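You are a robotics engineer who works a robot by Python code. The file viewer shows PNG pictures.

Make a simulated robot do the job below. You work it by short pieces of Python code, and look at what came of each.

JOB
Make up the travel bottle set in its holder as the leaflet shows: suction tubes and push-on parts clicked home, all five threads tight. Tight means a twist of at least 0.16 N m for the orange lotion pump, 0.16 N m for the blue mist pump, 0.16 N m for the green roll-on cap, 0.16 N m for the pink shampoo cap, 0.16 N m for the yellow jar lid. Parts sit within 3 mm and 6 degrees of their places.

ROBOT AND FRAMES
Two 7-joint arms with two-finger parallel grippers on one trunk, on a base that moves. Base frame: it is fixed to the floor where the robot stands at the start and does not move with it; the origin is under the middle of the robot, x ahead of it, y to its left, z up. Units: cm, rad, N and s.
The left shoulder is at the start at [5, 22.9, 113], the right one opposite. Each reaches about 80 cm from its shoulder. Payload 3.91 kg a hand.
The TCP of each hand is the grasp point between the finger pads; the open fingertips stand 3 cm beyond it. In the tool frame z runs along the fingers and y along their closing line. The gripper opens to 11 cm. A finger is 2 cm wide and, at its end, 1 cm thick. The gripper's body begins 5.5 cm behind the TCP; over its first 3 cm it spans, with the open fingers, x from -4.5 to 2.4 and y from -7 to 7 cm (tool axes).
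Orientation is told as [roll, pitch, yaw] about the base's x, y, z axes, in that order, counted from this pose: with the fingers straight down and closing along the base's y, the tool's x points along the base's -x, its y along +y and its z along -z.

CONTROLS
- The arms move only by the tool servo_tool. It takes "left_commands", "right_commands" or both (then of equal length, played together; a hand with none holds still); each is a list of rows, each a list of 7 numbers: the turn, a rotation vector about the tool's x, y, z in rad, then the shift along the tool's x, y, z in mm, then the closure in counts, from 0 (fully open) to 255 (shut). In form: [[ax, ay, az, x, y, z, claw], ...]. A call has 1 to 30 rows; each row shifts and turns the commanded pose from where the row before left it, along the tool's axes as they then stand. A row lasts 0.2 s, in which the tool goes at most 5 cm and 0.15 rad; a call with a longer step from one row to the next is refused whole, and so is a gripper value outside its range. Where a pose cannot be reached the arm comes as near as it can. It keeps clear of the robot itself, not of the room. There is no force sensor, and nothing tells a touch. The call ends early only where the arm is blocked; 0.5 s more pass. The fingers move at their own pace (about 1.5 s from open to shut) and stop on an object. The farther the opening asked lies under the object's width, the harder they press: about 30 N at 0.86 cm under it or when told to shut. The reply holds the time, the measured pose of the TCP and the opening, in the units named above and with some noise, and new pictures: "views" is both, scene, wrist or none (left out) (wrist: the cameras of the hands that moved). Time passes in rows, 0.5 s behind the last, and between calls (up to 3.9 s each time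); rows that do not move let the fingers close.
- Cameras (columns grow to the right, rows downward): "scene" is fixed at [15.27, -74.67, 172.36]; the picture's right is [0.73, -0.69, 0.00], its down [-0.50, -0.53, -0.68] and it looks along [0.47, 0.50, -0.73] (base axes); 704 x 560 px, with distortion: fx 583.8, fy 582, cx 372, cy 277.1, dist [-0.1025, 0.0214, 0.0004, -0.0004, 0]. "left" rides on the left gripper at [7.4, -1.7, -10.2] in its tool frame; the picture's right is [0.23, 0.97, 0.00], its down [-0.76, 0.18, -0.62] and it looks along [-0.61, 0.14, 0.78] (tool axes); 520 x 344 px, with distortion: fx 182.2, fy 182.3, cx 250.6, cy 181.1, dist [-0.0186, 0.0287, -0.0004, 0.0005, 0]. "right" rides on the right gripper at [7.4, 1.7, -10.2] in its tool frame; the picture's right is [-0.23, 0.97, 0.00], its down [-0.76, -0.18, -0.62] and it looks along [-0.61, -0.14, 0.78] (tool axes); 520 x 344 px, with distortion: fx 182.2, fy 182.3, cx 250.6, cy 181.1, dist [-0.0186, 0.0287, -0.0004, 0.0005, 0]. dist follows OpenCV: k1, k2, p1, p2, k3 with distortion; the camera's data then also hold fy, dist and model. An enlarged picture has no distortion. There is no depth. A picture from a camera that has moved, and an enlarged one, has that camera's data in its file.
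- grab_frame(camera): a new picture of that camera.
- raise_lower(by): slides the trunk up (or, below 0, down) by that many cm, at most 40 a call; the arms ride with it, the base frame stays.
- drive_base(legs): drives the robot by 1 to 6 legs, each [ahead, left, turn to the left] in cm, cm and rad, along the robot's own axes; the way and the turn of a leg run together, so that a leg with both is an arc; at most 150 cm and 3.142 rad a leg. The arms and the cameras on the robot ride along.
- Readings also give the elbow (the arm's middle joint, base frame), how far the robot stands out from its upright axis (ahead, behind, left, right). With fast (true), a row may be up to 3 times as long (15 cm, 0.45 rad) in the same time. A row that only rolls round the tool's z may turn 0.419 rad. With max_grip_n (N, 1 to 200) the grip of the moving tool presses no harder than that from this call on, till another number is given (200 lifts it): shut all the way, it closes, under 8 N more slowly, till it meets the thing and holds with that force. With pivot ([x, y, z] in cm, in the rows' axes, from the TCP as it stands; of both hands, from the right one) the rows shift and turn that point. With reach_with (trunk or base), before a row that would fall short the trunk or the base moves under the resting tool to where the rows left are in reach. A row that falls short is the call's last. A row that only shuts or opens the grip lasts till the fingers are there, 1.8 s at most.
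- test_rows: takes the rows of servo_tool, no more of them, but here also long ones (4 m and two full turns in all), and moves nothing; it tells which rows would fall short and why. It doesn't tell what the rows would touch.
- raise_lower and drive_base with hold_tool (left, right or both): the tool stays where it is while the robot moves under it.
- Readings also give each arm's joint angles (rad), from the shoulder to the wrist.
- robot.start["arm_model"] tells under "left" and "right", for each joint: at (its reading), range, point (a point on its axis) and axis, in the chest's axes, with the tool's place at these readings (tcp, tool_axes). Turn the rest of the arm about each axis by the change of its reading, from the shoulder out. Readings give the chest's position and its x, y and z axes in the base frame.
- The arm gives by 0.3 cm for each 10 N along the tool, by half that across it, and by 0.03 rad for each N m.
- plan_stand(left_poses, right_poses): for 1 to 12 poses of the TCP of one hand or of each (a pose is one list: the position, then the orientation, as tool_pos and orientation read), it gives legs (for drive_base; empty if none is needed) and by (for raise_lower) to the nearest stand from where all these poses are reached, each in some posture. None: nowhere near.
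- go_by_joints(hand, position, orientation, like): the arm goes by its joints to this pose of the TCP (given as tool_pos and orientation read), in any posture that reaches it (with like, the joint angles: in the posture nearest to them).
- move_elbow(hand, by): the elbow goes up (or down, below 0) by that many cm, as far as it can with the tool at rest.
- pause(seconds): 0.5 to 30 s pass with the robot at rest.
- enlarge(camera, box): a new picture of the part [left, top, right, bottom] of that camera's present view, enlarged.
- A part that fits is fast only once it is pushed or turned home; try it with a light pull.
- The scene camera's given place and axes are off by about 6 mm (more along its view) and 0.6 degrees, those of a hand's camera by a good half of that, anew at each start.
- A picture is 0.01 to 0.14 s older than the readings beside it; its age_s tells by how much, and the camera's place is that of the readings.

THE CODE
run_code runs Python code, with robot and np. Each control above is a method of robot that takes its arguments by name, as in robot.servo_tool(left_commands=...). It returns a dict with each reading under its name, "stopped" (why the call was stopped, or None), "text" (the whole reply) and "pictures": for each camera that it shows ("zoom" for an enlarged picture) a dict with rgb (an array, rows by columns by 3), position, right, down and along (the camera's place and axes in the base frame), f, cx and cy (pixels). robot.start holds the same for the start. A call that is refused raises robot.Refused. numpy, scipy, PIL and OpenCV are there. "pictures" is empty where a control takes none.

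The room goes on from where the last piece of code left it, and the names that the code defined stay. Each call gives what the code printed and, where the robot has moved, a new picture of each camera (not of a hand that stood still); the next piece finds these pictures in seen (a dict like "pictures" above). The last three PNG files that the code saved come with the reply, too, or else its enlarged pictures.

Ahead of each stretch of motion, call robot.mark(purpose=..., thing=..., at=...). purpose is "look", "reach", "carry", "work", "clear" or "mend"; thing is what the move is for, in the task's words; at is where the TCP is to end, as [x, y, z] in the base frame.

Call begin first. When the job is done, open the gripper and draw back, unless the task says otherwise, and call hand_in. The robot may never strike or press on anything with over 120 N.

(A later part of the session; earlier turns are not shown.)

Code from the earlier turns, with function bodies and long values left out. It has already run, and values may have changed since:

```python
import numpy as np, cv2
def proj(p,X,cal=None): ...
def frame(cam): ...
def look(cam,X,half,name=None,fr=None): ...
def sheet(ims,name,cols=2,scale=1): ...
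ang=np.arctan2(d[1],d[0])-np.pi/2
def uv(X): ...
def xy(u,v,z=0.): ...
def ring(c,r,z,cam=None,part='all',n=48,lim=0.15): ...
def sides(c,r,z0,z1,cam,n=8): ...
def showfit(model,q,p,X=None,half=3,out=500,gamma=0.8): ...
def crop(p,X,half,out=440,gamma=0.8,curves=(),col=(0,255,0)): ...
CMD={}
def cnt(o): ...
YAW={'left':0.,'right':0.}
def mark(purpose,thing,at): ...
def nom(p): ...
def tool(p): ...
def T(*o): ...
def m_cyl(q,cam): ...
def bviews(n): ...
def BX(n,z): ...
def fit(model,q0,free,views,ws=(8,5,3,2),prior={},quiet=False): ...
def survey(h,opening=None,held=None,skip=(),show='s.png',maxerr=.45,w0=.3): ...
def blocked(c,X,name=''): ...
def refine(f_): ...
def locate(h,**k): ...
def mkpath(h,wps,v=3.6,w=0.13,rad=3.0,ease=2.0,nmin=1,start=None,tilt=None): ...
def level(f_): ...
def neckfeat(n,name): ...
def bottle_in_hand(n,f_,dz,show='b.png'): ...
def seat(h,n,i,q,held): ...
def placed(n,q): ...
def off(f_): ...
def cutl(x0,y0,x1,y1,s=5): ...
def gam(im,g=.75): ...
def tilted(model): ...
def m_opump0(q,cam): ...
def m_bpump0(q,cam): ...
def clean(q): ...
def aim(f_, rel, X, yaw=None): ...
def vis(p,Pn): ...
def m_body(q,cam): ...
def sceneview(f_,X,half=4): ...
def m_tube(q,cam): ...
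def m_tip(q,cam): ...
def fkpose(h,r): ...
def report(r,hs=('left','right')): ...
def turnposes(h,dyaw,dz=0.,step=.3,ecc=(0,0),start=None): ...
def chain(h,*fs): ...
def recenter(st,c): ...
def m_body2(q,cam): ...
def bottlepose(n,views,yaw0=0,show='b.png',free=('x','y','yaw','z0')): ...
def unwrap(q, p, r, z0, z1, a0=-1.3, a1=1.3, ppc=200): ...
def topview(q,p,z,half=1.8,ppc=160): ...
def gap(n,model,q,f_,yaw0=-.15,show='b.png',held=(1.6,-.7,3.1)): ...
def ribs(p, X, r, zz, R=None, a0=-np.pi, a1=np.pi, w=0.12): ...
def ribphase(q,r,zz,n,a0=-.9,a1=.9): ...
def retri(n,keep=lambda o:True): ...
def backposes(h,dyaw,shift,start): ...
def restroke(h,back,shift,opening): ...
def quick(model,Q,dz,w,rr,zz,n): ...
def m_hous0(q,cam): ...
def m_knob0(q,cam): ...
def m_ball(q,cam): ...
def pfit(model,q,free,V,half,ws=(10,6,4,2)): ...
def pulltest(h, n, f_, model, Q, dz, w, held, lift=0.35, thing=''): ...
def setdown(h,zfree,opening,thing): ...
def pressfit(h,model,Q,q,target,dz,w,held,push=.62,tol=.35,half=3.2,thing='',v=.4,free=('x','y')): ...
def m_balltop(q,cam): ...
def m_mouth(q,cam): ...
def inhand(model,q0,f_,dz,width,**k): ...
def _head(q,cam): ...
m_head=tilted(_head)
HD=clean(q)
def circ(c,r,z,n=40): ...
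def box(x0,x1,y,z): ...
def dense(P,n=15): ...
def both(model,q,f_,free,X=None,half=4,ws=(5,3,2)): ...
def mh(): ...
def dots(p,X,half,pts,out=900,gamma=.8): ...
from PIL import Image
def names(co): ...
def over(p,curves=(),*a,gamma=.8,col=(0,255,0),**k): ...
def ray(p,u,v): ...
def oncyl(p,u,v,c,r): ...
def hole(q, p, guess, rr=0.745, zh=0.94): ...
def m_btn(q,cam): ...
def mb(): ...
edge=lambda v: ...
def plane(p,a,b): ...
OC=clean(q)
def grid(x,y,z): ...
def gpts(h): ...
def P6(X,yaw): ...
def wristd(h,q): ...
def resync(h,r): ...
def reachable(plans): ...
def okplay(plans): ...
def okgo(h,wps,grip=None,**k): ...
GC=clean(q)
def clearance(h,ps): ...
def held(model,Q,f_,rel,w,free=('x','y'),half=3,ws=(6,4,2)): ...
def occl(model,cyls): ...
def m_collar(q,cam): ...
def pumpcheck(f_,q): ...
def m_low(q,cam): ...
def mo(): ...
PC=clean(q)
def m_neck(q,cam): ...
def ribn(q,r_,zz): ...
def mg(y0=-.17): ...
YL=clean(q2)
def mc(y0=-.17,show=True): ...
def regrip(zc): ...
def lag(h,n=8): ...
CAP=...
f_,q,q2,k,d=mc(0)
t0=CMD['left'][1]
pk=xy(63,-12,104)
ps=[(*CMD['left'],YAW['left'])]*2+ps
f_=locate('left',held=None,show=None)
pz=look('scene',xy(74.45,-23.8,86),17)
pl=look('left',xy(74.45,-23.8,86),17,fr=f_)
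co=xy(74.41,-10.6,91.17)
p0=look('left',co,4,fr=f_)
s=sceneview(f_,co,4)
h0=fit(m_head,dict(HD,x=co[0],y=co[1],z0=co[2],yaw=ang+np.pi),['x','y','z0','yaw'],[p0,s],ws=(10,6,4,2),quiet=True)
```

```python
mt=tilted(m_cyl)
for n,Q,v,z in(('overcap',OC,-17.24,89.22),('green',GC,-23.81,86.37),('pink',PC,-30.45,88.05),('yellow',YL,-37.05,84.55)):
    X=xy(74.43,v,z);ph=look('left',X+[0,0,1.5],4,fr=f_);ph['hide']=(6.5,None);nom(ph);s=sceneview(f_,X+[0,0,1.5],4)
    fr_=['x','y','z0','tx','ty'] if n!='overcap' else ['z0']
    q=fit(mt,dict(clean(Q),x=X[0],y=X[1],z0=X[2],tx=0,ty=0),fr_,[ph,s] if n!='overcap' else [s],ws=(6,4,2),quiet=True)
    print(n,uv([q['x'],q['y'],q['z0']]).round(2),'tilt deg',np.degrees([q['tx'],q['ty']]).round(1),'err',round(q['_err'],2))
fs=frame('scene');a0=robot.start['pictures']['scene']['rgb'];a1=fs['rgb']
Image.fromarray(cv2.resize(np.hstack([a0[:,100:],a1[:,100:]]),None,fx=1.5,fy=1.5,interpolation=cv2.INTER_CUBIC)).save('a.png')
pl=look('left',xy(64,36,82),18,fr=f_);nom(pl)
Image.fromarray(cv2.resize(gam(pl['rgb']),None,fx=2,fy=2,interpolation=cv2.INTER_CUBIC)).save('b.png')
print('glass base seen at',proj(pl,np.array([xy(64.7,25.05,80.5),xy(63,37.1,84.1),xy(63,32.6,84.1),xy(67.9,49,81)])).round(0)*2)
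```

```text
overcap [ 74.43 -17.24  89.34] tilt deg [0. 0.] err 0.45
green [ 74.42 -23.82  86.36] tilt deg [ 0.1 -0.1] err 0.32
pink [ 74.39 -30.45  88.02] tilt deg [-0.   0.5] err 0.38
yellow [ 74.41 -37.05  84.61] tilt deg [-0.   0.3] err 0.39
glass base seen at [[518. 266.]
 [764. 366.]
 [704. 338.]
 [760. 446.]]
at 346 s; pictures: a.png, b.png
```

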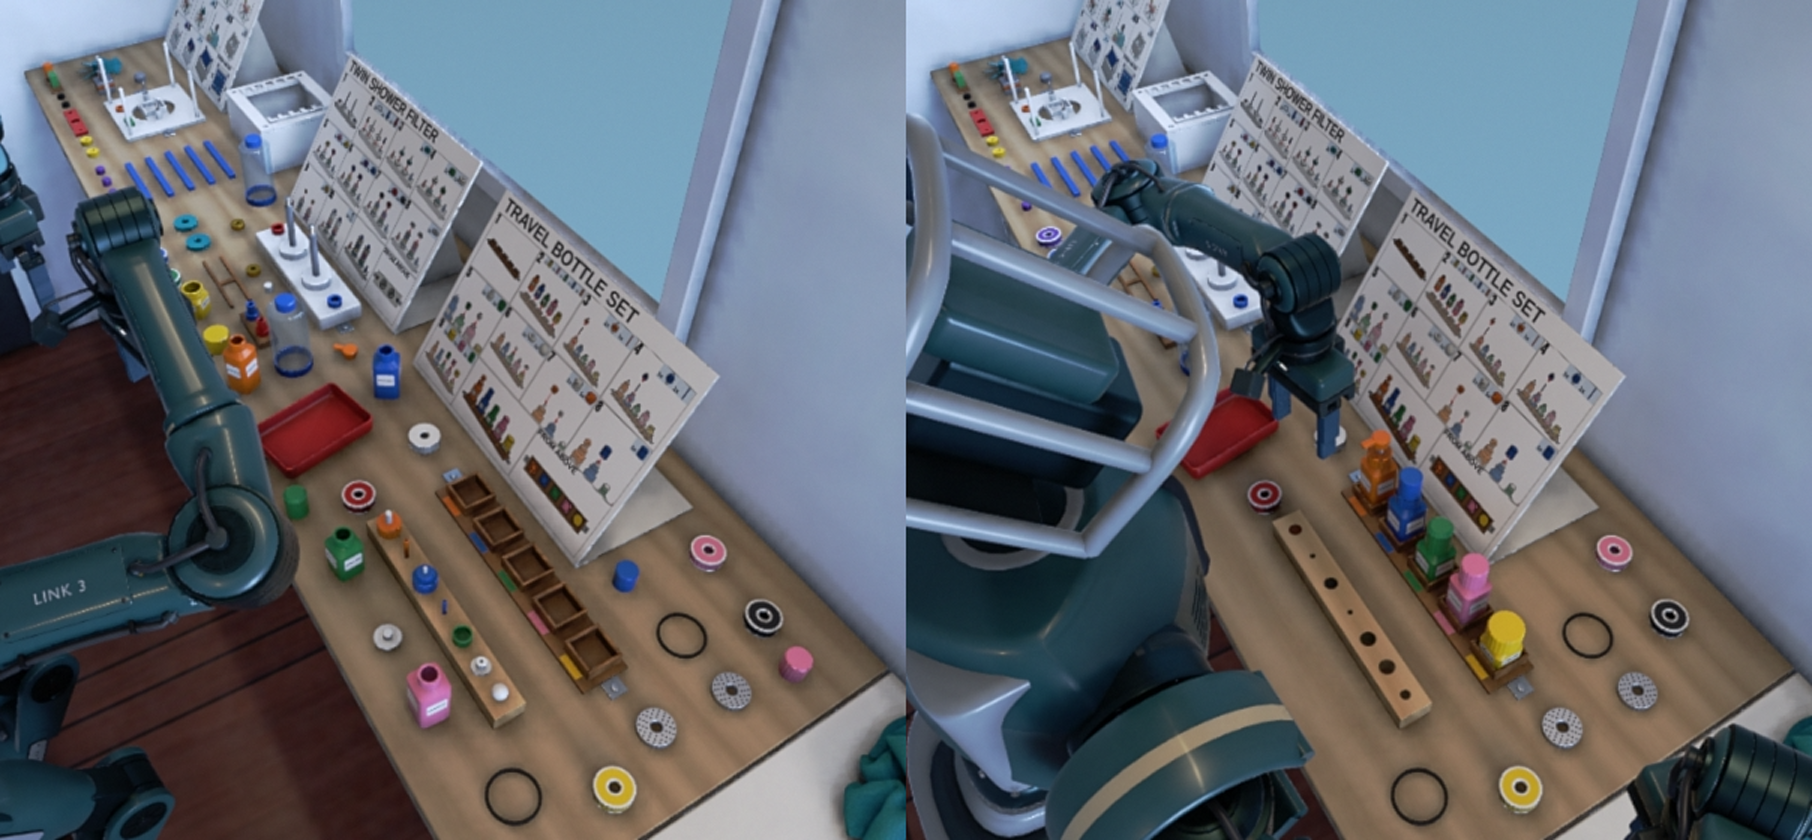

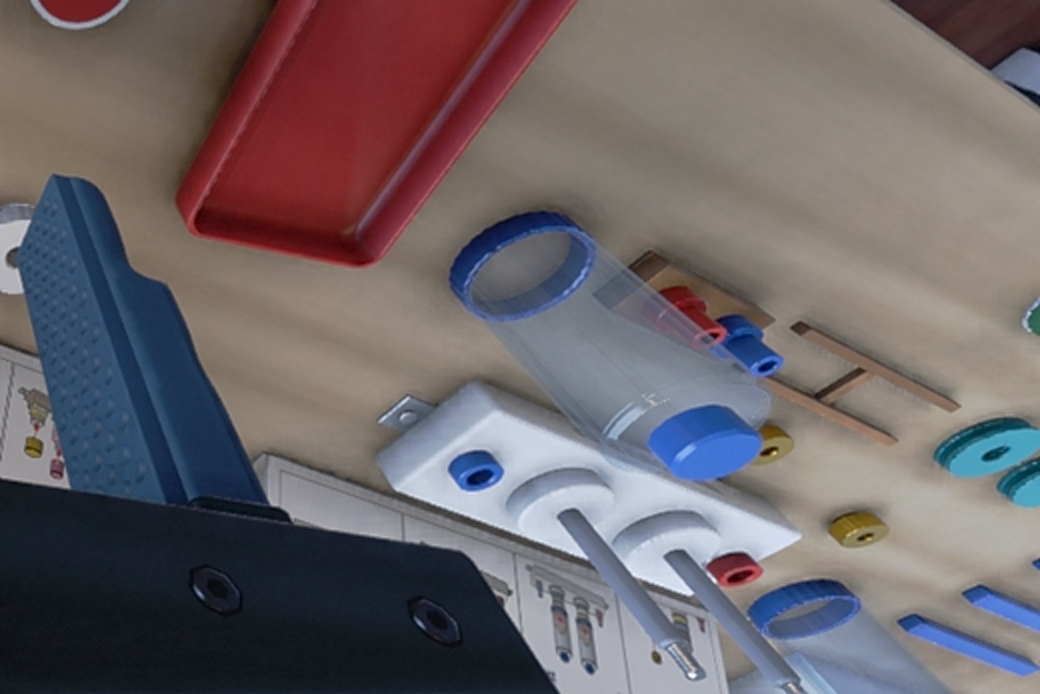

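```python
X=xy(74.46,-17.24,87.56);s=sceneview(f_,X+[0,0,2],4)
def m_bt(q,cam):
    c=(q['x'],q['y']);z0=q['z0'];z1=z0+1.669+q['g']
    return [ring(c,1.535,z0,cam,'near',lim=.2),sides(c,1.547,z0+.2,z0+1.45,cam),ring(c,1.429,z1,cam,'near',lim=.3),sides(c,1.429,z1+.3,z1+2.6,cam),ring(c,1.429,z1+2.952-.128,cam,'far',lim=.35),ring(c,1.301,z1+2.952,cam,'near',lim=.3)]
q=fit(m_bt,dict(x=X[0],y=X[1],z0=X[2],g=0.03),['x','y','g'],[s],ws=(5,3,2));print(uv([q['x'],q['y'],q['z0']]))
sheet([showfit(m_bt,q,s,X=X+[0,0,2.3],half=3,out=800),crop(s,X+[0,0,2.3],3,out=800)],'b.png',2)
```

```text
{'x': 67.917, 'y': -35.099, 'g': 0.058, '_err': 0.287, '_n': 109.0}
[ 74.49 -17.22  87.56]
at 346 s; pictures: b.png
```

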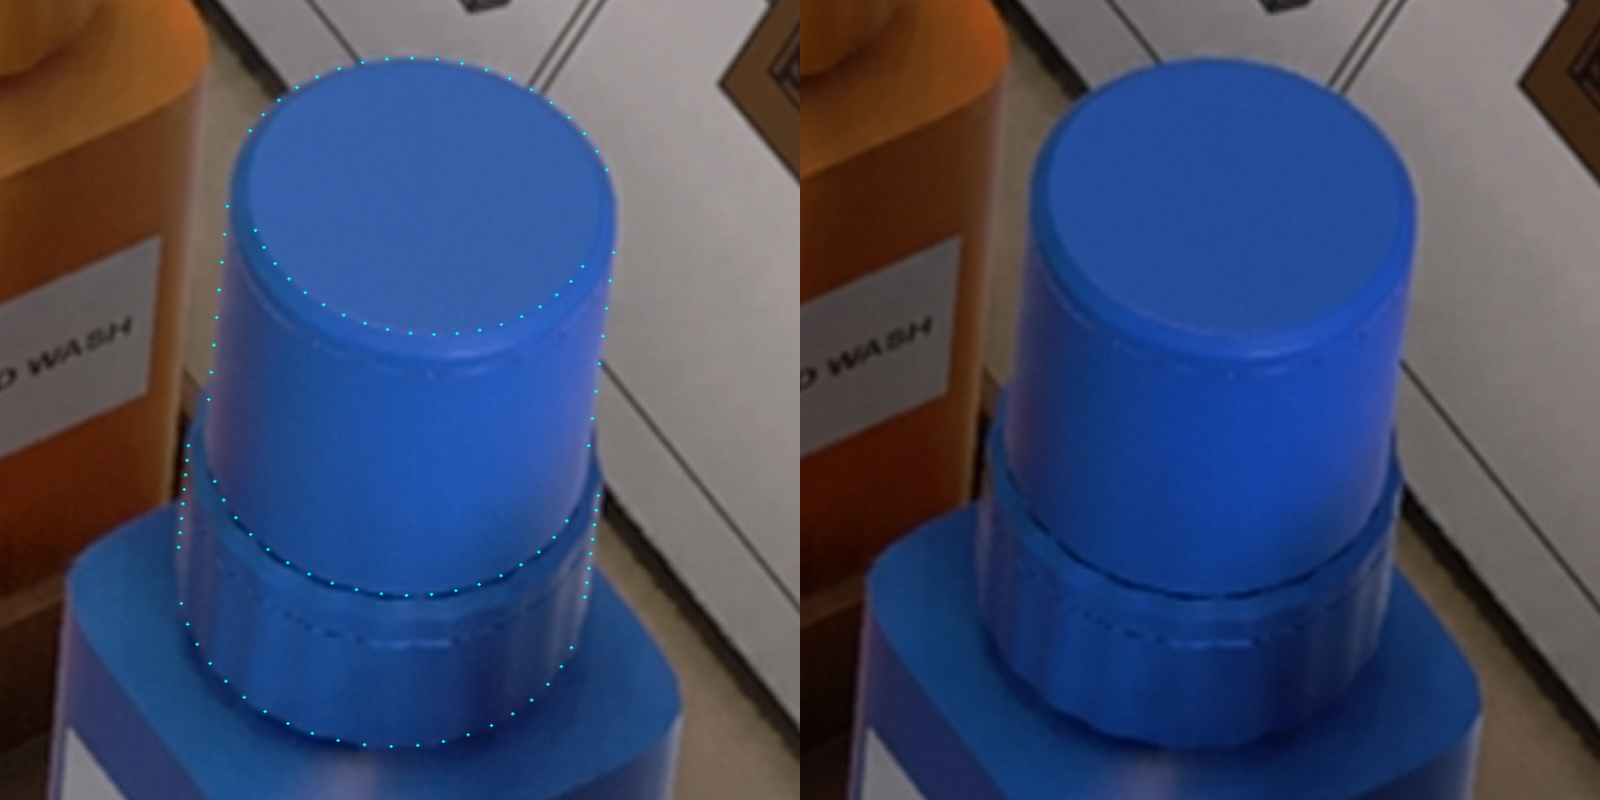

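Request:
hand_in()

```text
Handed in.
```

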